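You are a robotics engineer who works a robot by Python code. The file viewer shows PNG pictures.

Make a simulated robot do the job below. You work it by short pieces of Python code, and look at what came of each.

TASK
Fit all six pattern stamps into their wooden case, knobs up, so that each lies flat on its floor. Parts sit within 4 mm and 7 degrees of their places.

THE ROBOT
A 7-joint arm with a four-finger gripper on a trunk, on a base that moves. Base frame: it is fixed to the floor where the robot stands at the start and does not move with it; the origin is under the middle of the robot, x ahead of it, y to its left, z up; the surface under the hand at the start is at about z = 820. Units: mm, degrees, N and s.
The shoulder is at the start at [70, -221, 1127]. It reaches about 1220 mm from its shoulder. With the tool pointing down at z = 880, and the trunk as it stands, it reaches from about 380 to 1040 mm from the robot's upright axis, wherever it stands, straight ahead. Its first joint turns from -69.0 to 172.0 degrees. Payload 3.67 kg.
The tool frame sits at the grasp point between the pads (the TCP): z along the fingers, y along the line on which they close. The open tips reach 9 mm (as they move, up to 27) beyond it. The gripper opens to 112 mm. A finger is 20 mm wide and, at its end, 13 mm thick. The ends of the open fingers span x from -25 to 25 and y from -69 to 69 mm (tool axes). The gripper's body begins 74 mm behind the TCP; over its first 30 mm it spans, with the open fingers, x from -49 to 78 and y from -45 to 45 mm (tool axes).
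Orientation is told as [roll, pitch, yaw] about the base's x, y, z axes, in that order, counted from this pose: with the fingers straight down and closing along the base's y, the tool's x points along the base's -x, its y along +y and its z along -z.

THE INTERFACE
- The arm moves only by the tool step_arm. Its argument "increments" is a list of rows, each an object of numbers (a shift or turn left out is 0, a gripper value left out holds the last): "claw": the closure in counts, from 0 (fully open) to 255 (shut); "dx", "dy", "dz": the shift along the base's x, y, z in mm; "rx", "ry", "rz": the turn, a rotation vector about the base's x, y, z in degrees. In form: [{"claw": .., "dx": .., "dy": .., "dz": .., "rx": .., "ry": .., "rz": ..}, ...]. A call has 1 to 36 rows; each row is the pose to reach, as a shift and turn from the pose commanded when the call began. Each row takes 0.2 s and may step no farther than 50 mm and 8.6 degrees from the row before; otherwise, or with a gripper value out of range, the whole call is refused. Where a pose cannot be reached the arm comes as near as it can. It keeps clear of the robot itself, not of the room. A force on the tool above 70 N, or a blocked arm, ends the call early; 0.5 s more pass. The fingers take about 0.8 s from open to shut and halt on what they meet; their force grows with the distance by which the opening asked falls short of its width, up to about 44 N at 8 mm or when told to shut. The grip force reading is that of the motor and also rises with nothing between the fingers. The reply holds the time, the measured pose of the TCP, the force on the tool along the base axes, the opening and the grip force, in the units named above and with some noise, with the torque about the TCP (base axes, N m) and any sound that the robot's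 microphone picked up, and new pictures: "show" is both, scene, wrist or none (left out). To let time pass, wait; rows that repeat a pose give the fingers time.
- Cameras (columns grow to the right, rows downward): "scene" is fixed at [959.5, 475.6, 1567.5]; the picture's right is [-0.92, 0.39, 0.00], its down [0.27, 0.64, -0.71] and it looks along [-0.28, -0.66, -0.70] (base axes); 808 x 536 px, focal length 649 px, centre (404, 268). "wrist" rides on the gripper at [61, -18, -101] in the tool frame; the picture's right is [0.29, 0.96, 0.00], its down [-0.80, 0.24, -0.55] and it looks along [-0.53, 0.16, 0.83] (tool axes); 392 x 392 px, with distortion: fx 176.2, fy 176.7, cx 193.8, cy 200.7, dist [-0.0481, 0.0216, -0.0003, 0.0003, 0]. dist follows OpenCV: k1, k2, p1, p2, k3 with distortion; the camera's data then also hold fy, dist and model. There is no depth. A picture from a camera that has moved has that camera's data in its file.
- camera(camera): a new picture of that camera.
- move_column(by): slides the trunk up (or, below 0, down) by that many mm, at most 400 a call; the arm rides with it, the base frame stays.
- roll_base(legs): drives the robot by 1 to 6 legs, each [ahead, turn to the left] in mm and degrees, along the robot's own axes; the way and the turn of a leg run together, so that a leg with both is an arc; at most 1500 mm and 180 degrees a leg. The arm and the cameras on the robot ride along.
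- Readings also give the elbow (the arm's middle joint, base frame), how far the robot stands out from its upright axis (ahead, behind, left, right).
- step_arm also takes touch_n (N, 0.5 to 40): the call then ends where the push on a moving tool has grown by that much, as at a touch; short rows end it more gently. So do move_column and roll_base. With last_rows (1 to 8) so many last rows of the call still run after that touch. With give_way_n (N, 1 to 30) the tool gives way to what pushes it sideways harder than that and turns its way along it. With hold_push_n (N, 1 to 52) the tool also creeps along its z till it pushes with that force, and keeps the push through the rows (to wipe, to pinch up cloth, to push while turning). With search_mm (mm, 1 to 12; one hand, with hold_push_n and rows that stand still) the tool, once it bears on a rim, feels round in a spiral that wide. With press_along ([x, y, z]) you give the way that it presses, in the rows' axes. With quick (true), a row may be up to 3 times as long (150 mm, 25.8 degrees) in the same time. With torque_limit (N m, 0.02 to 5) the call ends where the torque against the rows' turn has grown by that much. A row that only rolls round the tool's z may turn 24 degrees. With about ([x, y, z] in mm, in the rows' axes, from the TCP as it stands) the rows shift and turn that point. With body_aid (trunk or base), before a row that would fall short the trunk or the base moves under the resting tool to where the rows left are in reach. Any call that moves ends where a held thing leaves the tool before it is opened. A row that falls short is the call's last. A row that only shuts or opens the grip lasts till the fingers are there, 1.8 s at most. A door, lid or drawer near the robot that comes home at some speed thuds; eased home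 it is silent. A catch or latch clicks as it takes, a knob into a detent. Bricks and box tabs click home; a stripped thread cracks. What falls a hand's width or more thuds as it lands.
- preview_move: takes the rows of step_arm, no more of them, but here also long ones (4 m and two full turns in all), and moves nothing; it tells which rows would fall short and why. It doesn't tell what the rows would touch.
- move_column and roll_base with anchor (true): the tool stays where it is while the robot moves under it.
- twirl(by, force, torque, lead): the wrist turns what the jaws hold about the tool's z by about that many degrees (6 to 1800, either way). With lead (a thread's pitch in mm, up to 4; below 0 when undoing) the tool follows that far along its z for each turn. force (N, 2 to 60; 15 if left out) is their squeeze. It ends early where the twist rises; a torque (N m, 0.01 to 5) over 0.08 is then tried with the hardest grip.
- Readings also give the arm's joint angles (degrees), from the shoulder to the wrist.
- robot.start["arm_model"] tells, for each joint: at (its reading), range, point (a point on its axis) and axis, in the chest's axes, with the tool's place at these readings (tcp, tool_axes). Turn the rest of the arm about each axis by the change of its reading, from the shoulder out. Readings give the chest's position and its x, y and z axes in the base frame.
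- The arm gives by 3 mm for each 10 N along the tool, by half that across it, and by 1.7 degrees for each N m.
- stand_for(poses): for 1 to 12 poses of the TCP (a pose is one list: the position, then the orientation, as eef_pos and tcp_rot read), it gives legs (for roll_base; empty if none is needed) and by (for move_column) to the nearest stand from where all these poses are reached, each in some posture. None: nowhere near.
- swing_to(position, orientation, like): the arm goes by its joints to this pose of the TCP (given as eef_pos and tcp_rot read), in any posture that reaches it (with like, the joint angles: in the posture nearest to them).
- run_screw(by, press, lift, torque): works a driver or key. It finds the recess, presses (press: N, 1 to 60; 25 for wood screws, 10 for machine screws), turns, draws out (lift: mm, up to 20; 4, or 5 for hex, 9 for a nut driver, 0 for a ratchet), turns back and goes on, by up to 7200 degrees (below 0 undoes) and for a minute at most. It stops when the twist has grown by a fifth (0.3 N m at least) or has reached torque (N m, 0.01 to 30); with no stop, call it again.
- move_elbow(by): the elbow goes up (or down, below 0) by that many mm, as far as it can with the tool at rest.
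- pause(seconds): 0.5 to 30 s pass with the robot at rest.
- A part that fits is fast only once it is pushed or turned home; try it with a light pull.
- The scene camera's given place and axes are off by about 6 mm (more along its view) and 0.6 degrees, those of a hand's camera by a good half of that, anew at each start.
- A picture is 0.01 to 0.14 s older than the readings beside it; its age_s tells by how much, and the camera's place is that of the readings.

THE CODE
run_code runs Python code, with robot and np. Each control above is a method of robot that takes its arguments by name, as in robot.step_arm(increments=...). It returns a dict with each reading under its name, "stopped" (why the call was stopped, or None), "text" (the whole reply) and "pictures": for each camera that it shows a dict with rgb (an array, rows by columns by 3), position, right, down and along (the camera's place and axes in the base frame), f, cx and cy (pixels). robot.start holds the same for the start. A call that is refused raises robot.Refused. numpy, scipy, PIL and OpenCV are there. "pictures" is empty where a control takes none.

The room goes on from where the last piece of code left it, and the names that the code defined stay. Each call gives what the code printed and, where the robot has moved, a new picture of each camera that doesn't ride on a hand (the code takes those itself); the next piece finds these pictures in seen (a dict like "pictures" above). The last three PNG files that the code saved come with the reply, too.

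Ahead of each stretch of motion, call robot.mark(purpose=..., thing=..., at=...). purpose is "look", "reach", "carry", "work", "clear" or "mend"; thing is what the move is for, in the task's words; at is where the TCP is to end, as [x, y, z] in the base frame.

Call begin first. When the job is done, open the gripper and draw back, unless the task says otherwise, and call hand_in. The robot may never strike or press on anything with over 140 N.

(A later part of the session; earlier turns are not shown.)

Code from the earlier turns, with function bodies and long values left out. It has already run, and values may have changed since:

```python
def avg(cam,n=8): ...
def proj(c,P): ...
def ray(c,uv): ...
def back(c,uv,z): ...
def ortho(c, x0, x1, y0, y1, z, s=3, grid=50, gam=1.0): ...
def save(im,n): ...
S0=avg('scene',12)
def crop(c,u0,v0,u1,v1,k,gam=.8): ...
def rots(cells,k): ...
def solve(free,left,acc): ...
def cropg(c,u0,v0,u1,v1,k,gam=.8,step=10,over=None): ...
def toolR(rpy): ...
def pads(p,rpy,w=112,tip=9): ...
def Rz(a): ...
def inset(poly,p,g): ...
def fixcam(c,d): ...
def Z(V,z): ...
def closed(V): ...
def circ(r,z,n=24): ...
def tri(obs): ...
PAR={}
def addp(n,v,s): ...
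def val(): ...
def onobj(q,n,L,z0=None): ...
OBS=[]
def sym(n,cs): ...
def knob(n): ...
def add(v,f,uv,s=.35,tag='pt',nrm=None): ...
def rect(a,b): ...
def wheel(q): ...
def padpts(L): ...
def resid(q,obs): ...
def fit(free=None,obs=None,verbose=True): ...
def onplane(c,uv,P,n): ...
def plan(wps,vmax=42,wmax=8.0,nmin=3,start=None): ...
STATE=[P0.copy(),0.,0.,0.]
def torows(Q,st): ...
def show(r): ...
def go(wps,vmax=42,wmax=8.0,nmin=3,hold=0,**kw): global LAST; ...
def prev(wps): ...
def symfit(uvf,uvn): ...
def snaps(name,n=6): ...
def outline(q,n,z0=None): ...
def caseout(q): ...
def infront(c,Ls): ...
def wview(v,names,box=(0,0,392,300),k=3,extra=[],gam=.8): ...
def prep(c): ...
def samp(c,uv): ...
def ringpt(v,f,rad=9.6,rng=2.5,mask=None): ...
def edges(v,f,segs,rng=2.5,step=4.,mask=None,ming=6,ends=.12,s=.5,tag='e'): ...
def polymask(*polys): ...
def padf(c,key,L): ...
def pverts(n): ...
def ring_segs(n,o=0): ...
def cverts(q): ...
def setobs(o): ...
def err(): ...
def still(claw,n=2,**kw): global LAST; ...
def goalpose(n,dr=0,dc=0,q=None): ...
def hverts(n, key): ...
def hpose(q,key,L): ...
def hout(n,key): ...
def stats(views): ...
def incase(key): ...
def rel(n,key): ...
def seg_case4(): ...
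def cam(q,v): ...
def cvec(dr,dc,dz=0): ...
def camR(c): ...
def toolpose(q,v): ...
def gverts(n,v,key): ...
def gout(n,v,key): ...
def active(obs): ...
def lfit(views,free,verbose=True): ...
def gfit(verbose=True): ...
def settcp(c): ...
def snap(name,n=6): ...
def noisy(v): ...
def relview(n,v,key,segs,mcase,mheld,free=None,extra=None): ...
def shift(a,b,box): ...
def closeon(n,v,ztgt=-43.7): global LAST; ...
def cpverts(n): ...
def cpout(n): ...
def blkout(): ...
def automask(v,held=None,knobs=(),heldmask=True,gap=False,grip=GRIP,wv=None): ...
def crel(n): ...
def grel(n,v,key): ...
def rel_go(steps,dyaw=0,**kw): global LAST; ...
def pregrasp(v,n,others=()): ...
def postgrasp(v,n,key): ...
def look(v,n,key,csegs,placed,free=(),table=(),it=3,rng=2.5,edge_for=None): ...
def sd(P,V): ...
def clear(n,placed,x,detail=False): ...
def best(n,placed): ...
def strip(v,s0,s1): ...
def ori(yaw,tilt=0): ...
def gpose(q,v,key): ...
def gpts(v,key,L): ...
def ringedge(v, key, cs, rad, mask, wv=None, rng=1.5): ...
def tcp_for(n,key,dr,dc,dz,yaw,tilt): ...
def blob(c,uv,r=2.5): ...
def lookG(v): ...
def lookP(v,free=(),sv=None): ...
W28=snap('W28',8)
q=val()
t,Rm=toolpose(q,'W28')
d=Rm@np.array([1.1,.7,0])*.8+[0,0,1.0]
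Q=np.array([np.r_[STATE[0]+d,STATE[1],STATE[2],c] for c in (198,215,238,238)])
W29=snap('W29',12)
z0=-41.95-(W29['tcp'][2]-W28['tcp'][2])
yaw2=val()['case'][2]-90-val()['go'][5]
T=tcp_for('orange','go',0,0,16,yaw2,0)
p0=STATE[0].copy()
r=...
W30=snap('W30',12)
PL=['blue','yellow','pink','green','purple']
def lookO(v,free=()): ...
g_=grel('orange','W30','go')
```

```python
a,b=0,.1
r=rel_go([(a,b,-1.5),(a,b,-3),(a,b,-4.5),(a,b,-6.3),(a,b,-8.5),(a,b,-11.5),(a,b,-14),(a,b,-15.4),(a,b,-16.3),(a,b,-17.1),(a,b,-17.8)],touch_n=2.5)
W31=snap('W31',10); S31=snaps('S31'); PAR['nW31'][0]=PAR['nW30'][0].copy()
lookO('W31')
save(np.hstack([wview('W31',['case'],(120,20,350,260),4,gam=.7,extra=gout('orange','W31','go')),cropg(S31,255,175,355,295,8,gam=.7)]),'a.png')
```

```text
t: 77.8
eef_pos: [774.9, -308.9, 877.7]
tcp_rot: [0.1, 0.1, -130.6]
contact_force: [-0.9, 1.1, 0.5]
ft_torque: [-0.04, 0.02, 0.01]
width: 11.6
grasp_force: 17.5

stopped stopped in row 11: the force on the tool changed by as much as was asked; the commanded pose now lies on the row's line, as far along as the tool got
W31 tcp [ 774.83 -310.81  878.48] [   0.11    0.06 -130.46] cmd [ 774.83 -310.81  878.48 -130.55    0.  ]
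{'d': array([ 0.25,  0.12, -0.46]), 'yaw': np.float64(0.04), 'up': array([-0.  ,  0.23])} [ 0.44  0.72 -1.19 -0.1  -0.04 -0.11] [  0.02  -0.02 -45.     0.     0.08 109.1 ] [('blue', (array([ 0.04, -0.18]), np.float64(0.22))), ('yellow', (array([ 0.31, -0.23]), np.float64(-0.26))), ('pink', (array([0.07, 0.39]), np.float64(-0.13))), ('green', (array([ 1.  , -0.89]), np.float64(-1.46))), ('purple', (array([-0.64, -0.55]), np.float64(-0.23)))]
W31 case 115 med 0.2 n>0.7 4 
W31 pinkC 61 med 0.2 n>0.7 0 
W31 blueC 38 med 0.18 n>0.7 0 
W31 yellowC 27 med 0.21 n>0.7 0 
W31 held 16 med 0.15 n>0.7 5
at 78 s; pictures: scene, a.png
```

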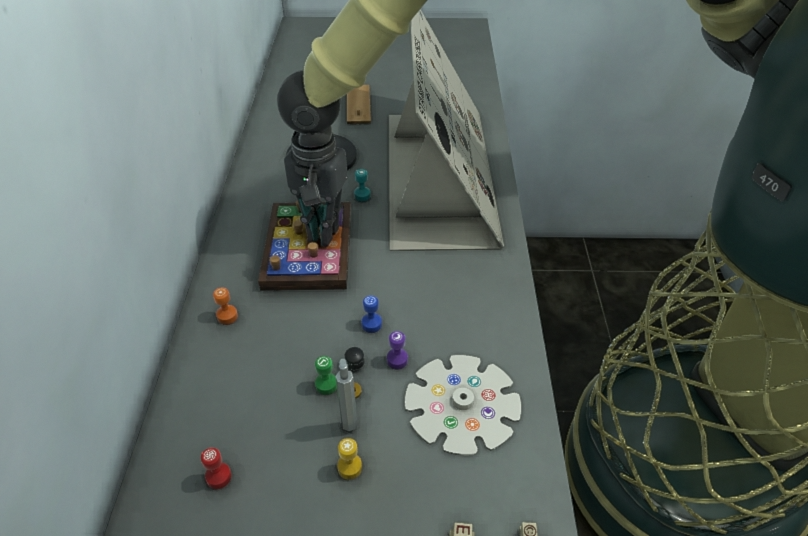

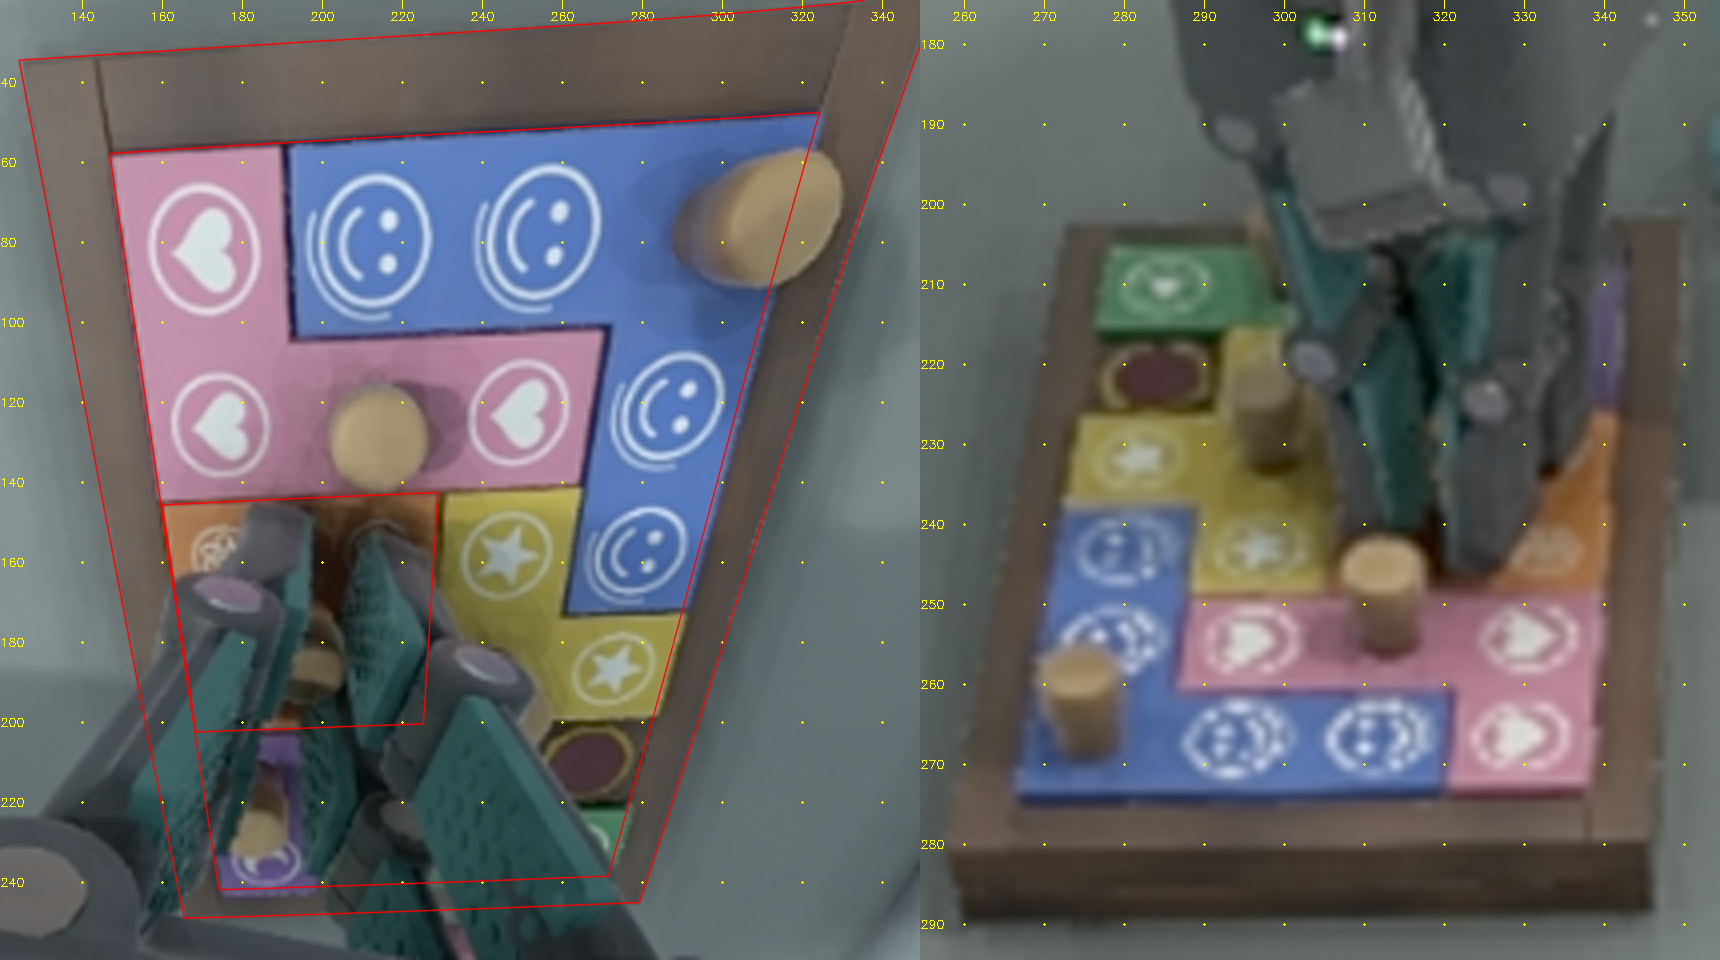

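```python
robot.mark(purpose='clear',thing='orange pattern stamp',at=[780,-305,1030])
r=still(203,2)
p0=STATE[0].copy(); y0=STATE[1]
r=go([(p0+[0,0,30],y0,0,200),(p0+[2,2,85],y0,0,110),(p0+[5,5,152],y0,0,0)],hold=1)
W32=snap('W32',10); S32=snaps('S32',10)
save(np.hstack([cropg(W32,140,50,290,220,6,gam=.7),cropg(S32,252,188,358,301,9,gam=.7)[:1020] if False else np.pad(cropg(S32,252,188,358,301,9,gam=.7),((0,3),(0,0),(0,0)))]),'a.png')
D=np.abs(S32['rgb']-S0['rgb']).max(2); save(np.hstack([S32['rgb'][:,150:560],np.repeat(np.clip(D*3,0,255)[...,None],3,2)[:,150:560]]).repeat(2,0).repeat(2,1),'b.png')
```

```text
t: 78.6
eef_pos: [774.4, -308.9, 877.1]
tcp_rot: [0.0, 0.1, -130.6]
contact_force: [0.4, 0.9, 0.1]
mean force: [0.39, 0.02, 0.68]
ft_torque: [0.01, 0.01, -0.02]
width: 22.9
grasp_force: 0.1
joint angles: [133.2, -4.2, -13.8, 98.3, 21.1, -38.0, 107.1]
elbow: [474.1, -192.9, 1457.7]
joints allow a turn about the tool's z of: [80.0, -340.0]
trunk travel left (down, up): [-574.0, 266.0]
robot x, y, heading: [-1.1, -1.6, -0.0]
stands out: [843.0, 280.0, 300.0, 371.0]
chest position: [-1.0, -0.2, 1126.6]
chest axes: [[1.0, 0.0, -0.0002], [0.0, 1.0, 0.0003], [0.0002, -0.0003, 1.0]]
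7 rows
t: 80.4
eef_pos: [779.3, -304.6, 1029.3]
tcp_rot: [0.1, 0.2, -130.6]
contact_force: [0.5, 0.6, 0.6]
ft_torque: [0.02, 0.0, 0.01]
width: 111.5
grasp_force: 0.0
joint angles: [143.6, -7.1, -16.4, 95.8, 19.8, -51.5, 108.5]
elbow: [405.3, -165.8, 1525.8]
joints allow a turn about the tool's z of: [40.0, -340.0]
trunk travel left (down, up): [-574.0, 266.0]
robot x, y, heading: [-1.1, -1.6, -0.0]
stands out: [854.0, 280.0, 300.0, 371.0]
chest position: [-1.1, -0.2, 1126.6]
chest axes: [[1.0, 0.0, -0.0001], [0.0, 1.0, 0.0002], [0.0001, -0.0002, 1.0]]
W32 tcp [ 779.46 -305.86 1029.44] [   0.17    0.11 -130.57] cmd [ 779.83 -305.81 1030.48 -130.55    0.  ]
at 80 s; pictures: scene, a.png, b.png
```

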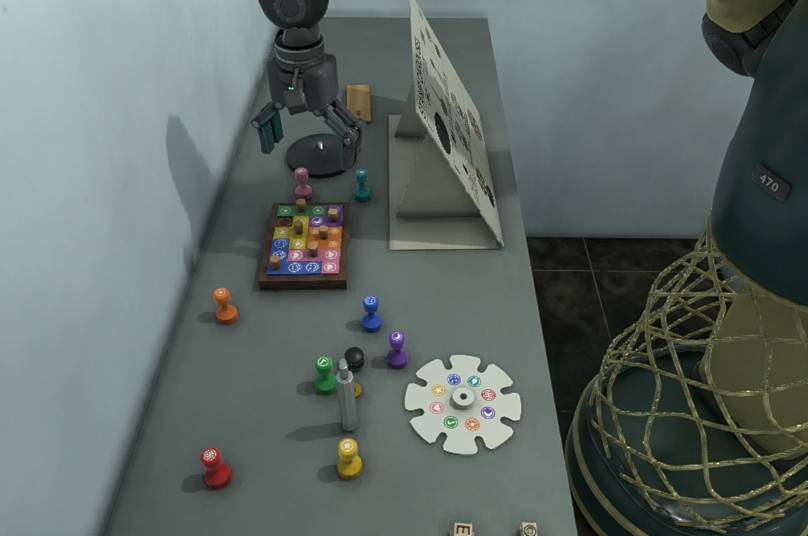

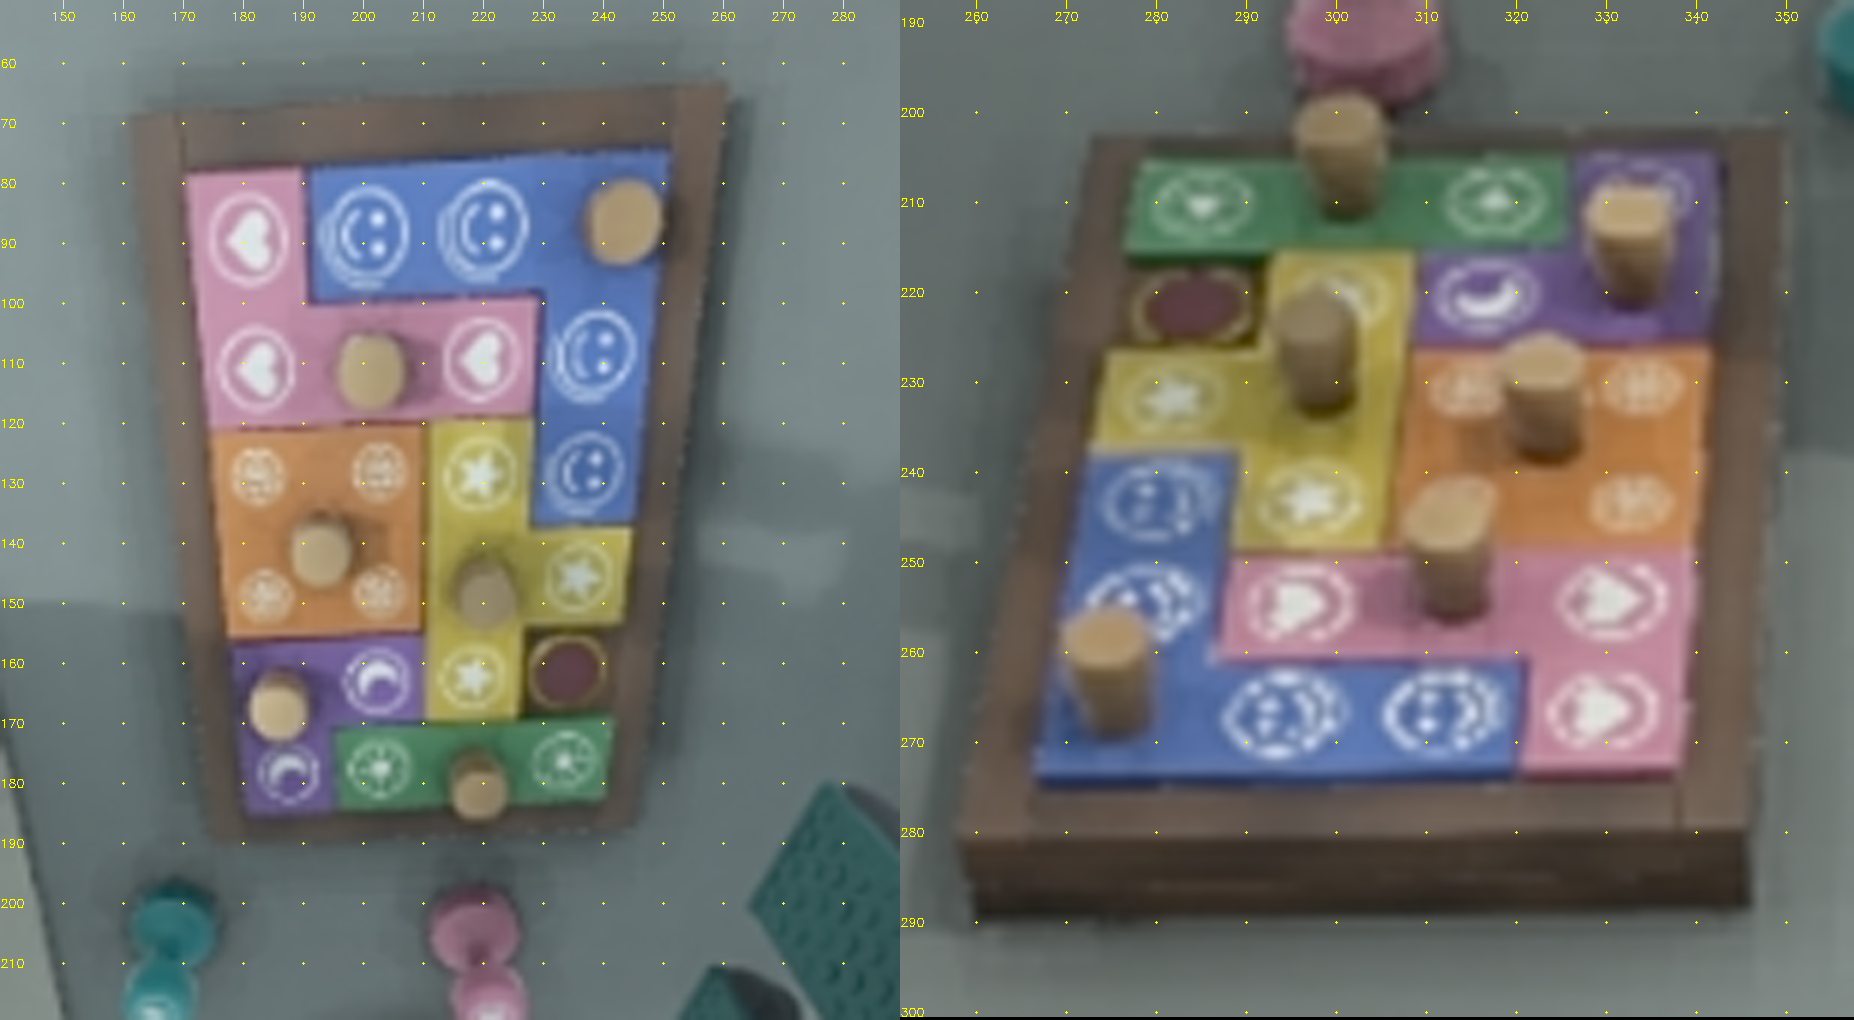

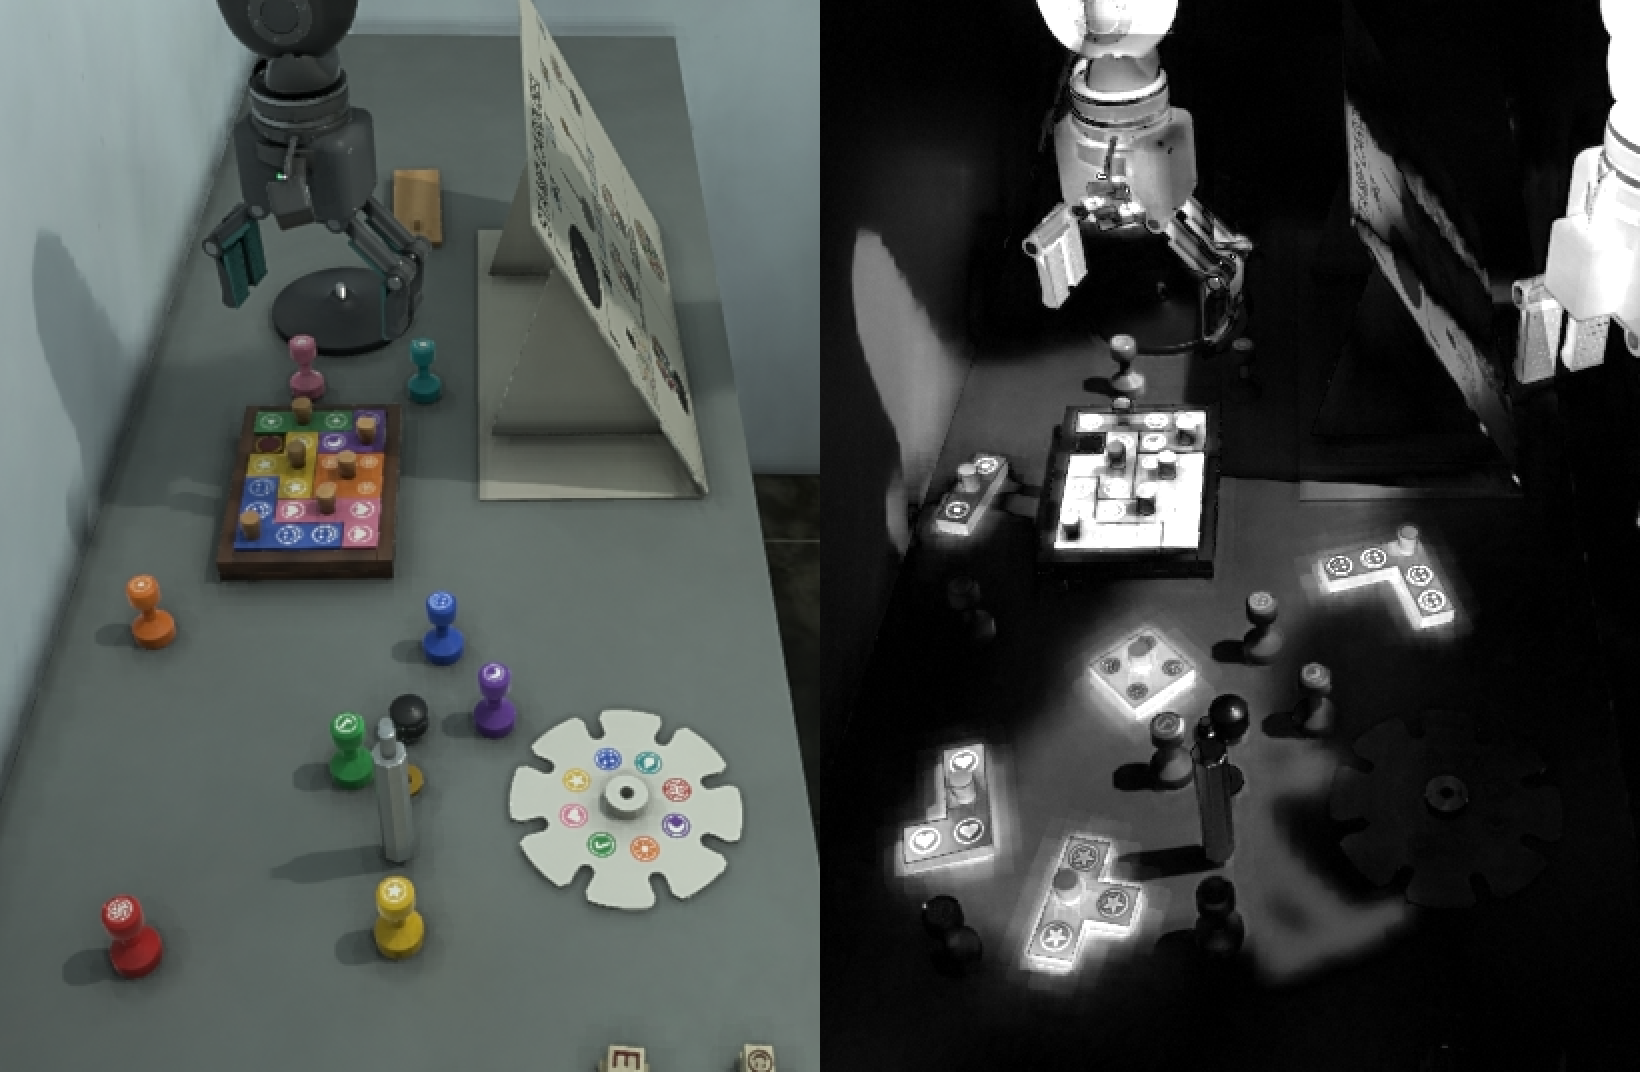

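Request:
hand_in()

```text
Handed in.
```

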